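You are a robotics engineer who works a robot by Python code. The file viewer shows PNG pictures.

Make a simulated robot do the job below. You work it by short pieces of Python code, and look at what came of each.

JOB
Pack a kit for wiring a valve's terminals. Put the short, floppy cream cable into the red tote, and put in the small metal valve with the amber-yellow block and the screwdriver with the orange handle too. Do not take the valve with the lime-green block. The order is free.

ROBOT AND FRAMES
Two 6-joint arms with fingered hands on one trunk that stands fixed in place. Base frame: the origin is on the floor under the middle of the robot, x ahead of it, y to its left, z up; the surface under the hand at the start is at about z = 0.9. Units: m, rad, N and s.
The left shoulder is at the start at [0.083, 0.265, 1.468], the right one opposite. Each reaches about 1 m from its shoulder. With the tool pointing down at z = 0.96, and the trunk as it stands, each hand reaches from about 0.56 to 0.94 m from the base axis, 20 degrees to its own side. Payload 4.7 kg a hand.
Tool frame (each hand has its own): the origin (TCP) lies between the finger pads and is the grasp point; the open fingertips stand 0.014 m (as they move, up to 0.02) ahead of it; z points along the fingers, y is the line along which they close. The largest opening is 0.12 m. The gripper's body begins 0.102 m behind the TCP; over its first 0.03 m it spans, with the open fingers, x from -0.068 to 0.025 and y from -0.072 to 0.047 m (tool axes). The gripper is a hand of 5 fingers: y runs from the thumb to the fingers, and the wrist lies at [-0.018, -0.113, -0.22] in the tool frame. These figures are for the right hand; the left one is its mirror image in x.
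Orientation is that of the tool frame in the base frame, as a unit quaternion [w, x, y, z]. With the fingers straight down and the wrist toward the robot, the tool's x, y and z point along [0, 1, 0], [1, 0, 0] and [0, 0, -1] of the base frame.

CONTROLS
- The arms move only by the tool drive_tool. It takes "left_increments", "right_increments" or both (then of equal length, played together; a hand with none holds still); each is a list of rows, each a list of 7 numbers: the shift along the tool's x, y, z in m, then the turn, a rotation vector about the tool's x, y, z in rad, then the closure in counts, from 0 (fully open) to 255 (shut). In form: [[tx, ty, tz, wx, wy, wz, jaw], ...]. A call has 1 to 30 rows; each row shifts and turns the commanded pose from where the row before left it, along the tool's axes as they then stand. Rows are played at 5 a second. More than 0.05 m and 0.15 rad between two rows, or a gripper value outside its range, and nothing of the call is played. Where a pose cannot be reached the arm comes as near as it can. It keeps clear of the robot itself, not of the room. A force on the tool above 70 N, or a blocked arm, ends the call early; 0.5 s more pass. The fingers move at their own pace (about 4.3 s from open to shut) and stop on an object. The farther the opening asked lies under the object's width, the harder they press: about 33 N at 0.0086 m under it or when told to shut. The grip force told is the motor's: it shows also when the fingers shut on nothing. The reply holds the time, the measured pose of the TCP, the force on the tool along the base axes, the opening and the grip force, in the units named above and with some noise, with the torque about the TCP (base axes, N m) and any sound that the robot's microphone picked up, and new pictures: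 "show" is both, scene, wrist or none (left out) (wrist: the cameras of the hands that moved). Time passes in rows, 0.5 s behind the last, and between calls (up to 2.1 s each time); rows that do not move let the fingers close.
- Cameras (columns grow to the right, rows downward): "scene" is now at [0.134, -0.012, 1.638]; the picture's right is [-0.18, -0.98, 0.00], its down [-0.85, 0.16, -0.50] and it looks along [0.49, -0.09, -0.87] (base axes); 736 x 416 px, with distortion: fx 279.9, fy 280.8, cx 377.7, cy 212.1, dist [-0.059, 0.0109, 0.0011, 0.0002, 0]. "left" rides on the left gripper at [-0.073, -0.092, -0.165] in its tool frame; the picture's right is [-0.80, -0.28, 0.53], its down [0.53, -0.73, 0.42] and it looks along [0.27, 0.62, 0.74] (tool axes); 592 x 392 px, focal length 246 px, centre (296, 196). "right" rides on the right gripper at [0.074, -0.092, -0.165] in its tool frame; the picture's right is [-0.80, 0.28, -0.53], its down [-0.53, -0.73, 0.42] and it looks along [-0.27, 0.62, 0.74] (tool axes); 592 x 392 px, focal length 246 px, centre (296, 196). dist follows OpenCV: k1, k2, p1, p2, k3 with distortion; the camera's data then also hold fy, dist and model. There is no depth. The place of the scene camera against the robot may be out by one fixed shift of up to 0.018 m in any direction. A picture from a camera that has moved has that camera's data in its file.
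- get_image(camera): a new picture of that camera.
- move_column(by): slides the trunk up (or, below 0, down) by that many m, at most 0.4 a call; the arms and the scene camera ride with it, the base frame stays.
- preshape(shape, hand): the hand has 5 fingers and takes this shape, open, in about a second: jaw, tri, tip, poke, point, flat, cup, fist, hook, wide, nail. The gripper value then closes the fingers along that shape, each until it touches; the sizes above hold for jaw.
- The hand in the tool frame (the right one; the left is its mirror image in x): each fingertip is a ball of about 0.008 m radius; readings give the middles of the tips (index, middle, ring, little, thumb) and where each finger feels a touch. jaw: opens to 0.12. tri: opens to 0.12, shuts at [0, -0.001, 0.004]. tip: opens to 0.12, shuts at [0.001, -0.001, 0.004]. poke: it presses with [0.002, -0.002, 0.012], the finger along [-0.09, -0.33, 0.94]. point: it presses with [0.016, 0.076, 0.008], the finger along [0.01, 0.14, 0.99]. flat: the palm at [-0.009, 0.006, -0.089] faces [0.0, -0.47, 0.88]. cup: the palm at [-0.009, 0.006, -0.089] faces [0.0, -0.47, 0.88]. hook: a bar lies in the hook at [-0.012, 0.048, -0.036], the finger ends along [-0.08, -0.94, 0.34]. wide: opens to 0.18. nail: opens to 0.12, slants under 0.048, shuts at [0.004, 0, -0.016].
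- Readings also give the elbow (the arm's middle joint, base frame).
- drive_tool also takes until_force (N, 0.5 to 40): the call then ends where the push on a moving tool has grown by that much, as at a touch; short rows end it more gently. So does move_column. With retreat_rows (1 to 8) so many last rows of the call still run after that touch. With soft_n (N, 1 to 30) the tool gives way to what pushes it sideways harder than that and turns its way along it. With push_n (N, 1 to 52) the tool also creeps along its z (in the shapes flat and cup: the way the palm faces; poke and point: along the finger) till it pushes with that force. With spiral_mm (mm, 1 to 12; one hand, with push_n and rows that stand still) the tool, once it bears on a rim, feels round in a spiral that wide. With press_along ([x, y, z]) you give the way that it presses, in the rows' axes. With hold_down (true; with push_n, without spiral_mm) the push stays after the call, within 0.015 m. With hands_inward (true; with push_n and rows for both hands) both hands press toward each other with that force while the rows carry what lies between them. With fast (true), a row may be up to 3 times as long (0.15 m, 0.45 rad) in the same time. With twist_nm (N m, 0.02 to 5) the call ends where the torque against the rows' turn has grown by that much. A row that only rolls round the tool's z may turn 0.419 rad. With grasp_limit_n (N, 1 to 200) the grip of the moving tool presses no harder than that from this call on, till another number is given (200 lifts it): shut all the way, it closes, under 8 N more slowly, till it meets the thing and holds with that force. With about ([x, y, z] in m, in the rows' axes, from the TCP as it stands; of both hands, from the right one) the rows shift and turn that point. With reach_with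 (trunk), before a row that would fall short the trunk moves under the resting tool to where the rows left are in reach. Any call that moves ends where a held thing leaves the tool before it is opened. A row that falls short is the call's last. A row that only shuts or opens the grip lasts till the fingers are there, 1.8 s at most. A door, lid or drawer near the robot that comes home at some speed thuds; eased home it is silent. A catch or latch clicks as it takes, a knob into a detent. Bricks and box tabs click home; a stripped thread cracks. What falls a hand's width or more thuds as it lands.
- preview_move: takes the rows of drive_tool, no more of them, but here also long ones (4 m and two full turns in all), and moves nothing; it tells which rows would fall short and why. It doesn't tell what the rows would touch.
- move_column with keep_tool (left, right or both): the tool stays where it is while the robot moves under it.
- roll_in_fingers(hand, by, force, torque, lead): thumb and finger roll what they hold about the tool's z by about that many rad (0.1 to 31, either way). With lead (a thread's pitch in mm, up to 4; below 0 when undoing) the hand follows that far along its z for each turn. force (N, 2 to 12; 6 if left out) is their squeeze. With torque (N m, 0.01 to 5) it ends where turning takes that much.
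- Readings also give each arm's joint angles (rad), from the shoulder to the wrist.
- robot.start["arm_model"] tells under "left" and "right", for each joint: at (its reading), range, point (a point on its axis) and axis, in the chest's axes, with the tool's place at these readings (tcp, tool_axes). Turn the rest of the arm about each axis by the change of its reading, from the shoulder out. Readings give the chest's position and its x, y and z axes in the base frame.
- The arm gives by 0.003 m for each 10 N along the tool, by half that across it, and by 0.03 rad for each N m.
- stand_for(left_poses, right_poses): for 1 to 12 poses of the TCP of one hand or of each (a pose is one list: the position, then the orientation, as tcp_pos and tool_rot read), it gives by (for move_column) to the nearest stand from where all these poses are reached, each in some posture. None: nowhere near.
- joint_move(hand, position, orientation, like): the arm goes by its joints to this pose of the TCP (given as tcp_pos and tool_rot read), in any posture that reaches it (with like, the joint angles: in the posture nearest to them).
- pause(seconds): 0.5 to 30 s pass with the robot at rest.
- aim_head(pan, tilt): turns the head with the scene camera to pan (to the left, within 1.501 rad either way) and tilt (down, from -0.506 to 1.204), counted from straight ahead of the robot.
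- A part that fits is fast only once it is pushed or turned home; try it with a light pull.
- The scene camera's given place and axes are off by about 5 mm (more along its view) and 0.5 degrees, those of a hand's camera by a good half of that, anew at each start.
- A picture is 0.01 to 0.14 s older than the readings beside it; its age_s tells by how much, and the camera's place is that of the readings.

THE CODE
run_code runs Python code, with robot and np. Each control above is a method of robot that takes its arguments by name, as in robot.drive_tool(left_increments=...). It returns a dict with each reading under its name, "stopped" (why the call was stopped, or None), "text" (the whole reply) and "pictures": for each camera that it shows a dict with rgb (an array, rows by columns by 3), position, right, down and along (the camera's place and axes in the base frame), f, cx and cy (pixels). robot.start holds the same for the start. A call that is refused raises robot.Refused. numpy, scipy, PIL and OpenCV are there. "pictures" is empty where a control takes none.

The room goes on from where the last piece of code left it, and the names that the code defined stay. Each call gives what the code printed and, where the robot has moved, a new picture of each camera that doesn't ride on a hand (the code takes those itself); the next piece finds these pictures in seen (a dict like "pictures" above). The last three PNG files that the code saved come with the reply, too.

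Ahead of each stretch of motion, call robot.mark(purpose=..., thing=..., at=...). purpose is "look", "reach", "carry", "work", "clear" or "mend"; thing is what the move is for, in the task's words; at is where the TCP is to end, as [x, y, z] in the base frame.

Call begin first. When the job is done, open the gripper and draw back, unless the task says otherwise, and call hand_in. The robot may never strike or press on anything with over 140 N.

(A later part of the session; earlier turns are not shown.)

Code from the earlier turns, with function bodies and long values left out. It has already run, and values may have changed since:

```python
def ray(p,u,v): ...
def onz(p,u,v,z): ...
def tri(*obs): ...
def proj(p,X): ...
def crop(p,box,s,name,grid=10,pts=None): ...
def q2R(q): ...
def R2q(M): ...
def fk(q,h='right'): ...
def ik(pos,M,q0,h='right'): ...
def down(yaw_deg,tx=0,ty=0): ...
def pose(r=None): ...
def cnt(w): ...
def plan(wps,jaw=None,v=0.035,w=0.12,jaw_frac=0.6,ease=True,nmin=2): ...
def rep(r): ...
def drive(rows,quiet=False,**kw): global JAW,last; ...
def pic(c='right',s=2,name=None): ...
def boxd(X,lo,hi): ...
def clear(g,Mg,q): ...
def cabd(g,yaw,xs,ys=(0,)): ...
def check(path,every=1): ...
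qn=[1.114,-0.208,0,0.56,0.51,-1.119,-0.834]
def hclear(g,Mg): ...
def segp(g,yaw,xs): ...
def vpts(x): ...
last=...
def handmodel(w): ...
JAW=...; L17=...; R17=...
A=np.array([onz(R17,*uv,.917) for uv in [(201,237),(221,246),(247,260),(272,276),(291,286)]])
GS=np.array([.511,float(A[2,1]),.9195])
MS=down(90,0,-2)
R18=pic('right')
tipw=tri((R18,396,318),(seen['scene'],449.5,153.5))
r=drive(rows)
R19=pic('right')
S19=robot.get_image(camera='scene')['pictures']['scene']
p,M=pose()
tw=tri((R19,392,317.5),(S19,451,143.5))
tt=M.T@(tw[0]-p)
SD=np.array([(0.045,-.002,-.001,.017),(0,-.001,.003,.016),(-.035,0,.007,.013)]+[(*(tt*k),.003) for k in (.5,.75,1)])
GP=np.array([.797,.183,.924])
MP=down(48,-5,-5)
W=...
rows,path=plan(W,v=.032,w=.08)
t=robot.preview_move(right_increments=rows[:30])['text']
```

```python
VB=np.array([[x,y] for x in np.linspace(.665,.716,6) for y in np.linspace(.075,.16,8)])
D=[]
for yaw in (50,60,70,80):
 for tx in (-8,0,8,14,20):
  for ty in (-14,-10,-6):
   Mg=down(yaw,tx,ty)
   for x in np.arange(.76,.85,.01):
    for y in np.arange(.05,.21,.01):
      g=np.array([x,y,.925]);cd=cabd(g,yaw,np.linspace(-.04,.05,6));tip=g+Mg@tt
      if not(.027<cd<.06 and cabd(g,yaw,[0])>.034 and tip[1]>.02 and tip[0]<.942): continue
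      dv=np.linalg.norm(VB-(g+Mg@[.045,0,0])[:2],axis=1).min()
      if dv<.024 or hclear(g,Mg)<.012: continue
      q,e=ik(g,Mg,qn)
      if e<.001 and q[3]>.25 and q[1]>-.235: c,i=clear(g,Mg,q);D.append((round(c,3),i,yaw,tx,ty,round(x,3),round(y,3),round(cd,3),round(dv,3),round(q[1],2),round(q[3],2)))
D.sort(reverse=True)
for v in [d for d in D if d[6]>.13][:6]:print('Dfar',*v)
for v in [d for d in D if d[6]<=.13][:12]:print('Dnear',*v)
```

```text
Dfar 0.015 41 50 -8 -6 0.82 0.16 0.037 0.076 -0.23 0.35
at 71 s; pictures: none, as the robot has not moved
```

```python
D=[]
for yaw in (35,42,50,58,66):
 for tx in (-10,-7,-4,0):
  for ty in (-8,-5,-2):
   Mg=down(yaw,tx,ty)
   for x in np.arange(.78,.86,.007):
    for y in np.arange(.12,.19,.007):
      g=np.array([x,y,.926]);cd=cabd(g,yaw,np.linspace(-.04,.05,6));tip=g+Mg@tt
      if x+y<.94 or not(.024<cd<.045 and cabd(g,yaw,[0])>.03 and tip[1]>.02 and tip[0]<.945): continue
      q,e=ik(g,Mg,qn)
      if e<.001 and q[3]>.22 and q[1]>-.24: c,i=clear(g,Mg,q);D.append((round(c,3),i,yaw,tx,ty,round(x,3),round(y,3),round(cd,3),round(q[1],2),round(q[3],2)))
D.sort(reverse=True)
def sdW(d,z):
    yaw,tx,ty,x,y=d[2:7];MP=down(yaw,tx,ty)
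    return [([.535,-.28,1.05],down(84,0,-10)),([.615,-.12,1.14],down(72,-4,-15)),([.73,.05,1.15],down(58,-5,-11)),([x-.008,y-.012,1.10],down(yaw,tx,ty-2)),([x,y,1.0],MP),([x,y,z],MP)]
for d in D[:14]:
    rows,_=plan(sdW(d,.922),v=.04,w=.1);print(*d,robot.preview_move(right_increments=rows)['text'].split('\n')[0][:150])
```

```text
0.031 41 50 -4 -2 0.801 0.169 0.032 -0.24 0.25 every row is in reach
0.029 42 42 -4 -5 0.822 0.148 0.029 -0.24 0.3 every row is in reach
0.028 42 42 -4 -2 0.815 0.155 0.029 -0.24 0.3 every row is in reach
0.026 41 50 -7 -5 0.815 0.169 0.041 -0.24 0.22 every row is in reach
0.026 41 42 -7 -5 0.829 0.155 0.039 -0.24 0.23 every row is in reach
0.025 41 42 -7 -2 0.822 0.162 0.039 -0.24 0.24 every row is in reach
0.023 41 58 -7 -5 0.801 0.176 0.035 -0.23 0.26 every row is in reach
0.02 41 58 -7 -2 0.794 0.176 0.032 -0.23 0.28 every row is in reach
0.02 41 50 -7 -2 0.808 0.169 0.036 -0.23 0.31 every row is in reach
0.02 37 50 -4 -8 0.822 0.148 0.029 -0.23 0.23 every row is in reach
0.019 42 58 -7 -8 0.808 0.169 0.033 -0.24 0.35 every row is in reach
0.019 42 50 -7 -5 0.815 0.162 0.036 -0.24 0.36 every row is in reach
0.019 42 42 -7 -8 0.836 0.141 0.034 -0.24 0.35 every row is in reach
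0.019 41 35 -7 -2 0.836 0.141 0.029 -0.23 0.32 every row is in reach
at 71 s; pictures: scene
```

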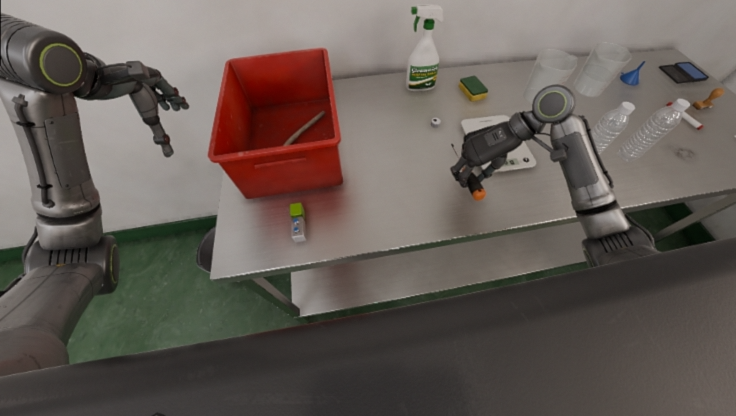

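```python
d=(0,0,50,-7,-5,.815,.169);MP=down(50,-7,-5);GP=np.array([.815,.169,.924])
rows,path=plan(sdW(d,.945),v=.032,w=.08);check(path,3);t=robot.preview_move(right_increments=rows[:30])['text'];print(len(rows),t)
if t.startswith('every row'):
    robot.mark(purpose='carry',thing='screwdriver with the orange handle',at=GP.tolist())
    r=drive(rows)
    if not r['stopped'] and r['right_width']>.02:
        p,M=pose()
        rows,_=plan([([p[0],p[1],.92],M)],v=.003,ease=False)
        r=drive(rows,until_force=2.5)
    R20=pic('right');L20=pic('left')
```

```text
[ 0.514 -0.326  0.967] 0.0 [ 0.3   0.61  0.    1.89  1.3  -1.77 -1.05] clr 0.261 1 elb [ 0.23 -0.51  1.04]
[ 0.531 -0.288  1.041] 0.0 [ 0.4   0.61  0.    2.04  1.29 -1.78 -0.82] clr 0.221 1 elb [ 0.27 -0.5   1.06]
[ 0.562 -0.223  1.097] 0.0 [ 0.55  0.46  0.    2.1   1.15 -1.87 -0.63] clr 0.158 4 elb [ 0.33 -0.44  1.06]
[ 0.602 -0.143  1.136] 0.0 [ 0.69  0.23  0.    2.07  0.88 -1.97 -0.57] clr 0.093 3 elb [ 0.38 -0.33  1.07]
[ 0.649 -0.065  1.145] 0.0 [ 0.79  0.02  0.    1.92  0.59 -1.94 -0.61] clr 0.046 32 elb [ 0.4  -0.23  1.08]
[0.703 0.013 1.149] 0.0 [ 0.9  -0.12  0.    1.67  0.37 -1.8  -0.58] clr 0.048 33 elb [ 0.41 -0.17  1.11]
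[0.76  0.092 1.143] 0.0 [ 1.03 -0.19  0.    1.33  0.27 -1.56 -0.49] clr 0.055 37 elb [ 0.43 -0.12  1.16]
[0.807 0.157 1.1  ] 0.0 [ 1.15 -0.23  0.    0.93  0.23 -1.24 -0.4 ] clr 0.035 37 elb [ 0.44 -0.09  1.2 ]
[0.815 0.169 1.009] 0.0 [ 1.14 -0.24  0.    0.67  0.28 -0.99 -0.46] clr 0.026 37 elb [ 0.44 -0.09  1.19]
[0.815 0.169 0.945] 0.0 [ 1.17 -0.24  0.    0.43  0.34 -0.77 -0.54] clr 0.026 37 elb [ 0.44 -0.09  1.2 ]
28 every row is in reach
right fingertips at the last pose, as now bent (base frame): [[0.825, 0.189, 0.943], [0.84, 0.176, 0.946], [0.826, 0.14, 1.025], [0.835, 0.13, 1.033], [0.804, 0.149, 0.941]]
time_s: 77.5
right_tcp_pos: [0.8177, 0.1685, 0.9473]
right_tool_rot: [0.066, 0.343, 0.936, 0.043]
right_force: [0.5, 0.6, -1.1]
right_moment: [0.02, 0.03, 0.0]
right_width: 0.0267
right_gripper_force: 11.4
right_shape: tri
right_fingertips: [[0.0095, 0.0195, 0.0043], [-0.0098, 0.0209, 0.0031], [-0.0295, -0.006, -0.0769], [-0.0444, -0.0067, -0.0842], [0.0001, -0.0237, 0.0036]]
right_touch: [[0.0094, 0.0151, 0.0041], [-0.0099, 0.0147, 0.003], -, -, [0.0006, -0.0163, 0.0043]]
right_joint angles: [1.1, -0.248, 0.0, 0.579, 0.288, -0.852, -0.515]
right_elbow: [0.4299, -0.0902, 1.1818]
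right joints allow a turn about the tool's z of: [0.0, -0.175]
chest position: [0.0068, 0.0029, 1.3637]
time_s: 80.2
right_tcp_pos: [0.8197, 0.1672, 0.9229]
right_tool_rot: [0.065, 0.343, 0.936, 0.042]
right_force: [-0.4, -0.6, 0.8]
right_moment: [0.02, 0.04, -0.01]
right_width: 0.0266
right_gripper_force: 11.9
right_shape: tri
right_fingertips: [[0.0105, 0.0205, 0.0044], [-0.0098, 0.0209, 0.0031], [-0.0295, -0.006, -0.0769], [-0.0444, -0.0067, -0.0842], [0.0001, -0.0237, 0.0036]]
right_touch: [[0.0104, 0.0141, 0.0026], [-0.0095, 0.0141, 0.0029], -, -, [0.0013, -0.0161, 0.0044]]
right_joint angles: [1.147, -0.241, 0.0, 0.412, 0.347, -0.733, -0.56]
right_elbow: [0.4375, -0.0868, 1.1925]
right joints allow a turn about the tool's z of: [0.0, 0.0]
chest position: [0.0068, 0.0031, 1.3637]
stopped in row 10 (right hand): the force on the tool changed by as much as was asked; the commanded pose now lies on the row's line, as far along as the tool got
at 80 s; pictures: scene, right.png, left.png
```

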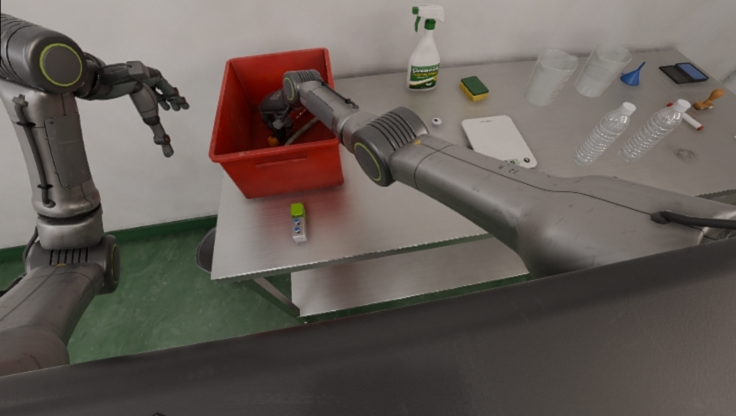

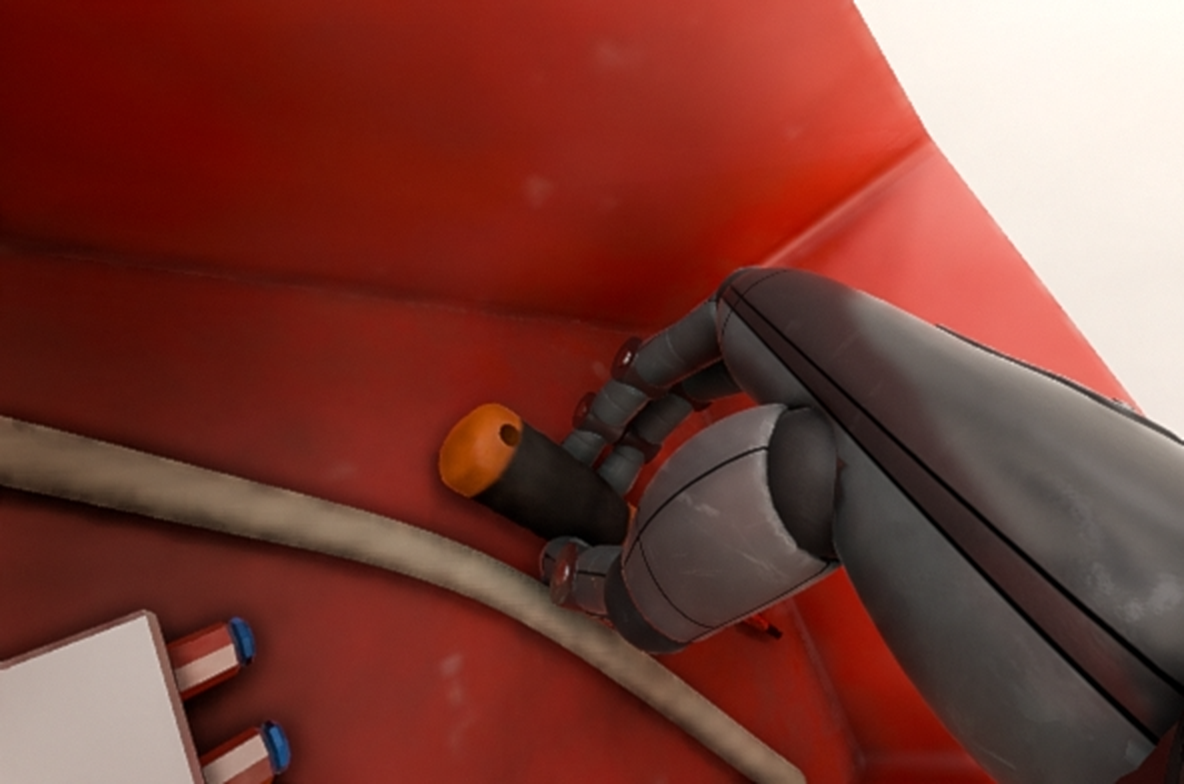

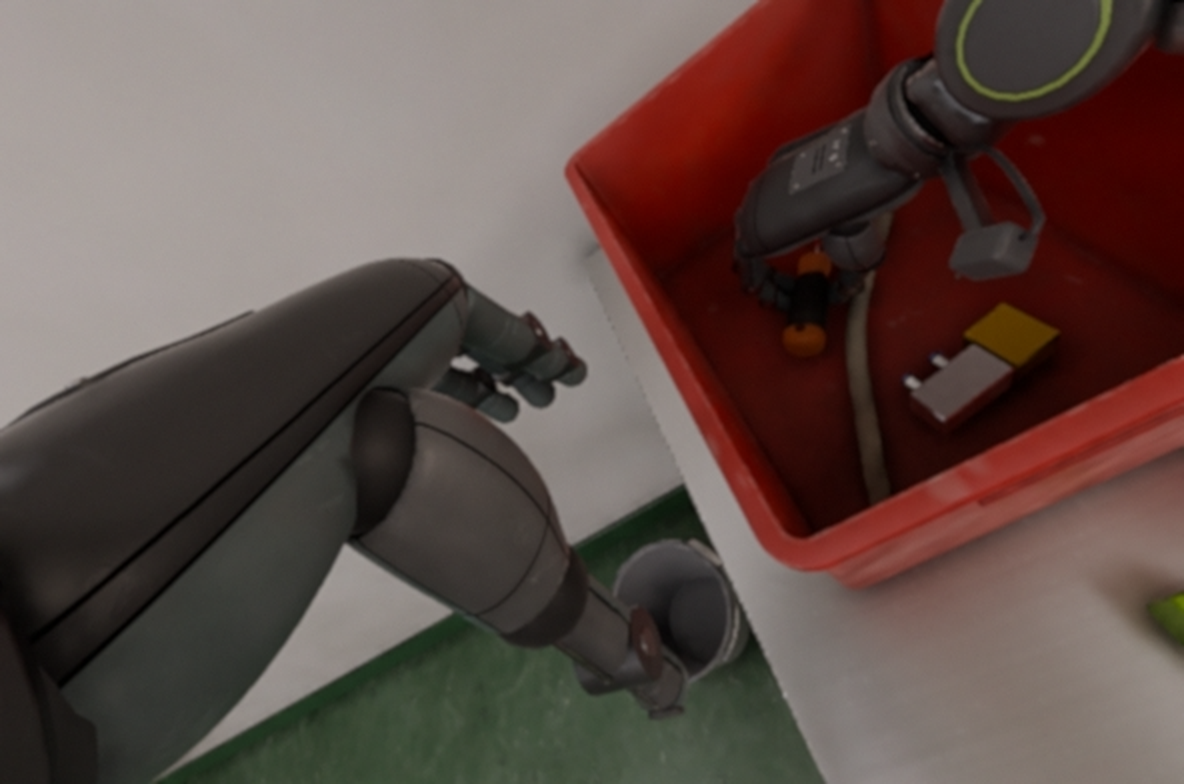

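```python
HS=handmodel(.07)
W=[([.815,.163,1.0],down(50,-7,-5)),([.795,.14,1.11],down(50,-6,-7)),([.745,.04,1.18],down(50,-6,-11)),([.69,-.11,1.20],down(50,-7,-15))]
JAW0=JAW;JAW=round(cnt(.044))
rows,path=plan(W,v=.032);check(path,3)
for i,rw in enumerate(rows): rw[6]=float(round(JAW*(1-np.clip((i-3)/13,0,1))))
t=robot.preview_move(right_increments=rows)['text'];print(len(rows),t)
if t.startswith('every row'):
    robot.mark(purpose='clear',thing='screwdriver with the orange handle',at=[.69,-.11,1.20])
    drive([[0,0,0,0,0,0,JAW]]*2+rows)
    R21=pic('right');S21=pic('scene');L21=pic('left')
else: JAW=JAW0
```

```text
[0.819 0.167 0.934] 0.0 [ 1.24 -0.24  0.    0.25  0.42 -0.66 -0.59] clr 0.031 35 elb [ 0.45 -0.08  1.23]
[0.814 0.162 1.015] 0.0 [ 1.12 -0.24  0.    0.73  0.27 -1.03 -0.46] clr 0.047 4 elb [ 0.43 -0.1   1.19]
[0.797 0.143 1.103] 0.0 [ 1.12 -0.23  0.    1.02  0.23 -1.31 -0.4 ] clr 0.074 3 elb [ 0.44 -0.1   1.19]
[0.766 0.086 1.161] 0.0 [ 1.06 -0.19  0.    1.35  0.21 -1.58 -0.4 ] clr 0.073 21 elb [ 0.43 -0.12  1.17]
[0.731 0.006 1.188] 0.0 [ 0.98 -0.1   0.    1.64  0.27 -1.78 -0.42] clr 0.088 21 elb [ 0.43 -0.16  1.14]
[ 0.7   -0.078  1.199] 0.0 [ 0.9   0.05  0.    1.86  0.41 -1.9  -0.4 ] clr 0.108 3 elb [ 0.43 -0.23  1.12]
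[ 0.69 -0.11  1.2 ] 0.0 [ 0.88  0.12  0.    1.92  0.48 -1.92 -0.38] clr 0.118 3 elb [ 0.43 -0.27  1.12]
18 every row is in reach
right fingertips at the last pose, as now bent (base frame): [[0.694, -0.089, 1.196], [0.709, -0.102, 1.201], [0.685, -0.129, 1.281], [0.692, -0.138, 1.291], [0.674, -0.129, 1.194]]
time_s: 86.7
right_tcp_pos: [0.6897, -0.1114, 1.2006]
right_tool_rot: [0.141, 0.341, 0.929, 0.014]
right_force: [0.8, 0.0, 0.1]
right_moment: [0.0, -0.01, -0.01]
right_width: 0.1177
right_gripper_force: 0.0
right_shape: tri
right_fingertips: [[0.011, 0.0686, 0.0041], [-0.01, 0.0684, 0.0041], [-0.03, -0.0086, -0.067], [-0.0433, -0.0098, -0.0721], [-0.0003, -0.0693, 0.0017]]
right_joint angles: [0.874, 0.131, 0.0, 1.946, 0.499, -1.934, -0.36]
right_elbow: [0.4296, -0.2705, 1.1143]
right joints allow a turn about the tool's z of: [1.047, -0.524]
chest position: [0.0068, 0.001, 1.3646]
at 87 s; pictures: scene, right.png, scene.png, left.png
```

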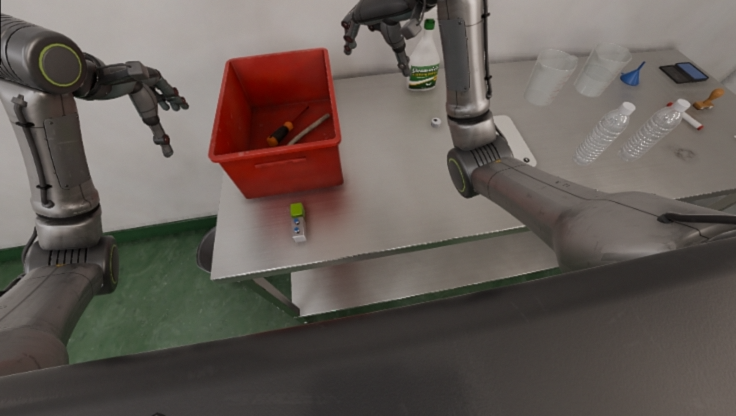

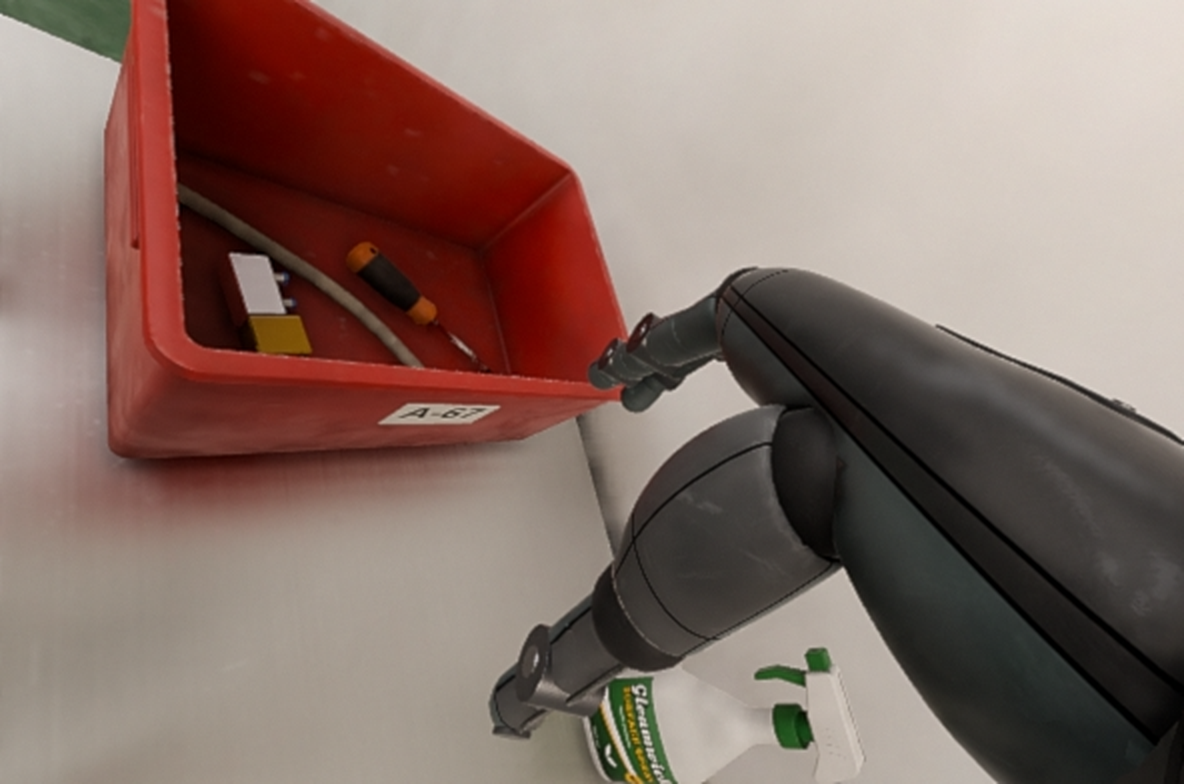

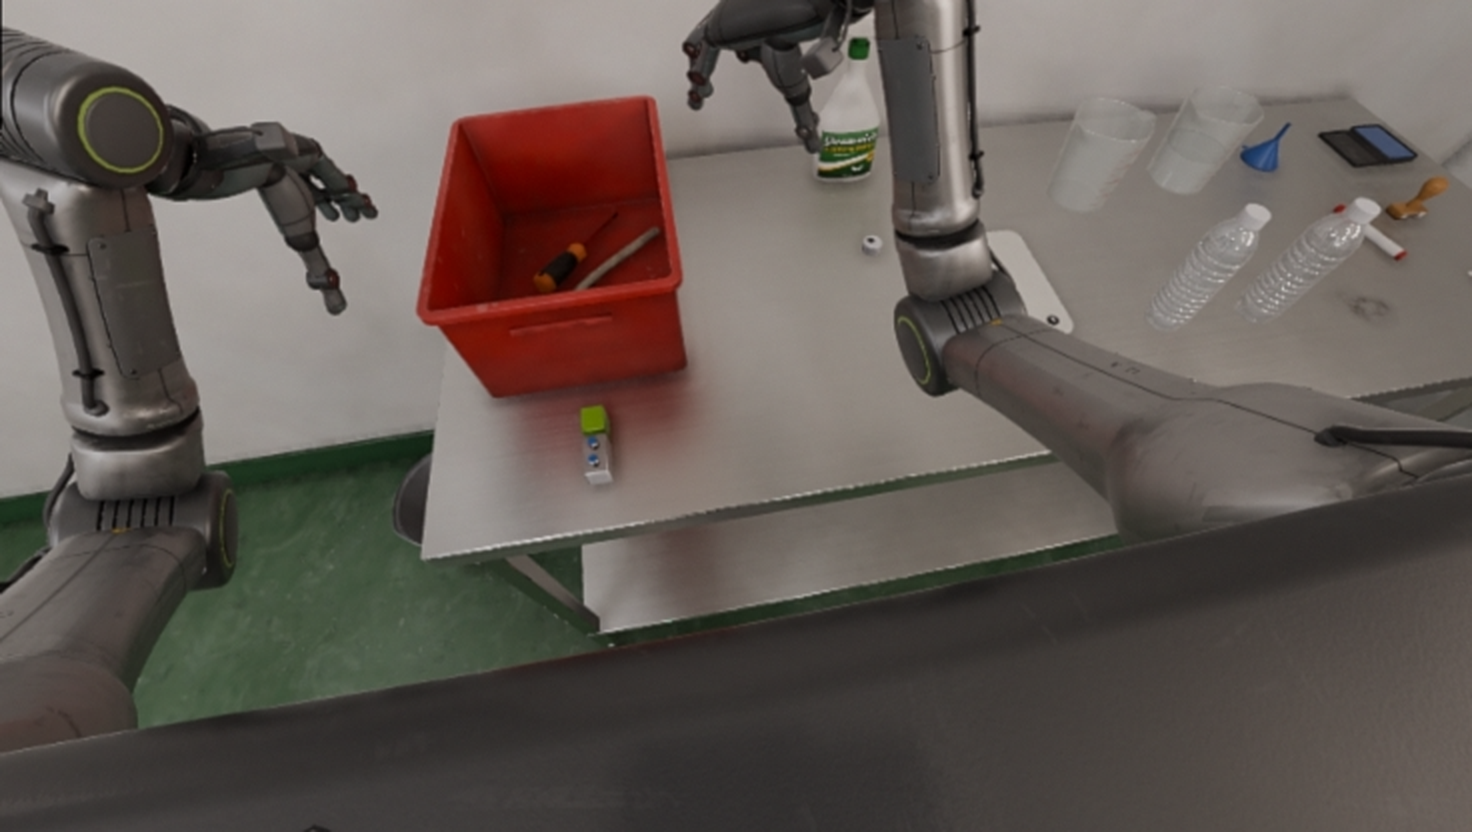

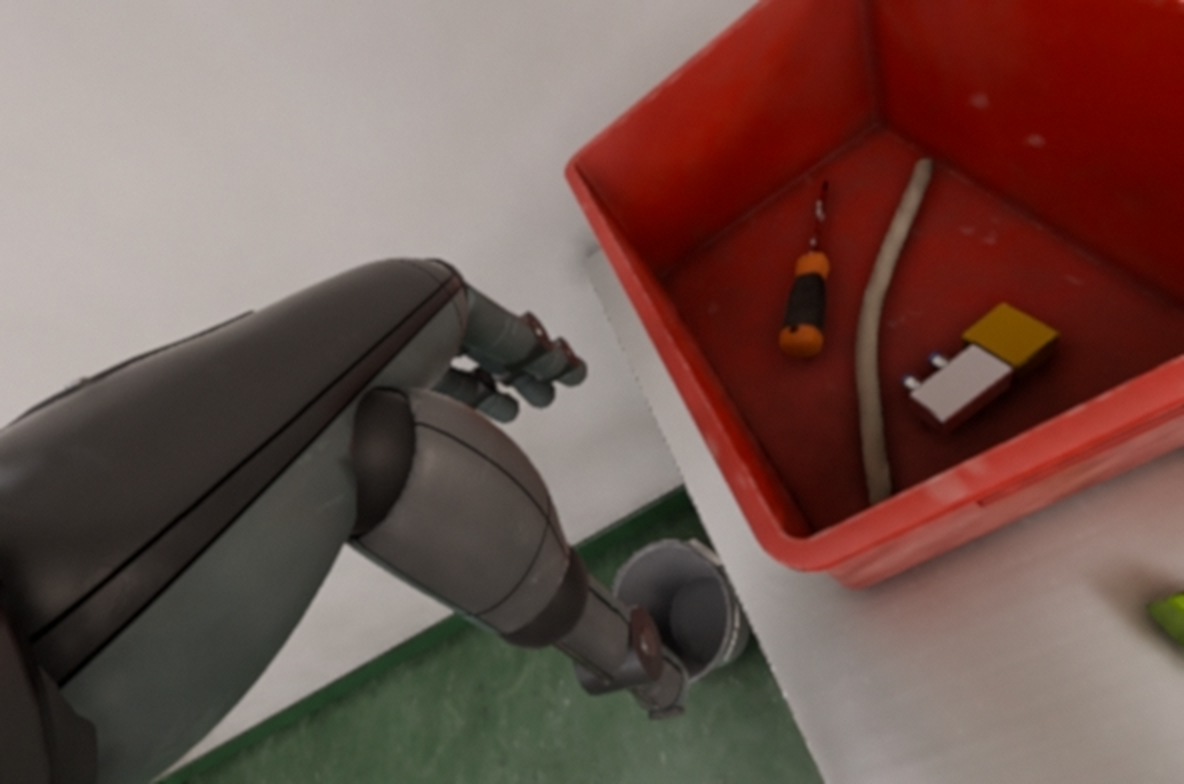

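Request:
hand_in()

```text
Handed in.
```

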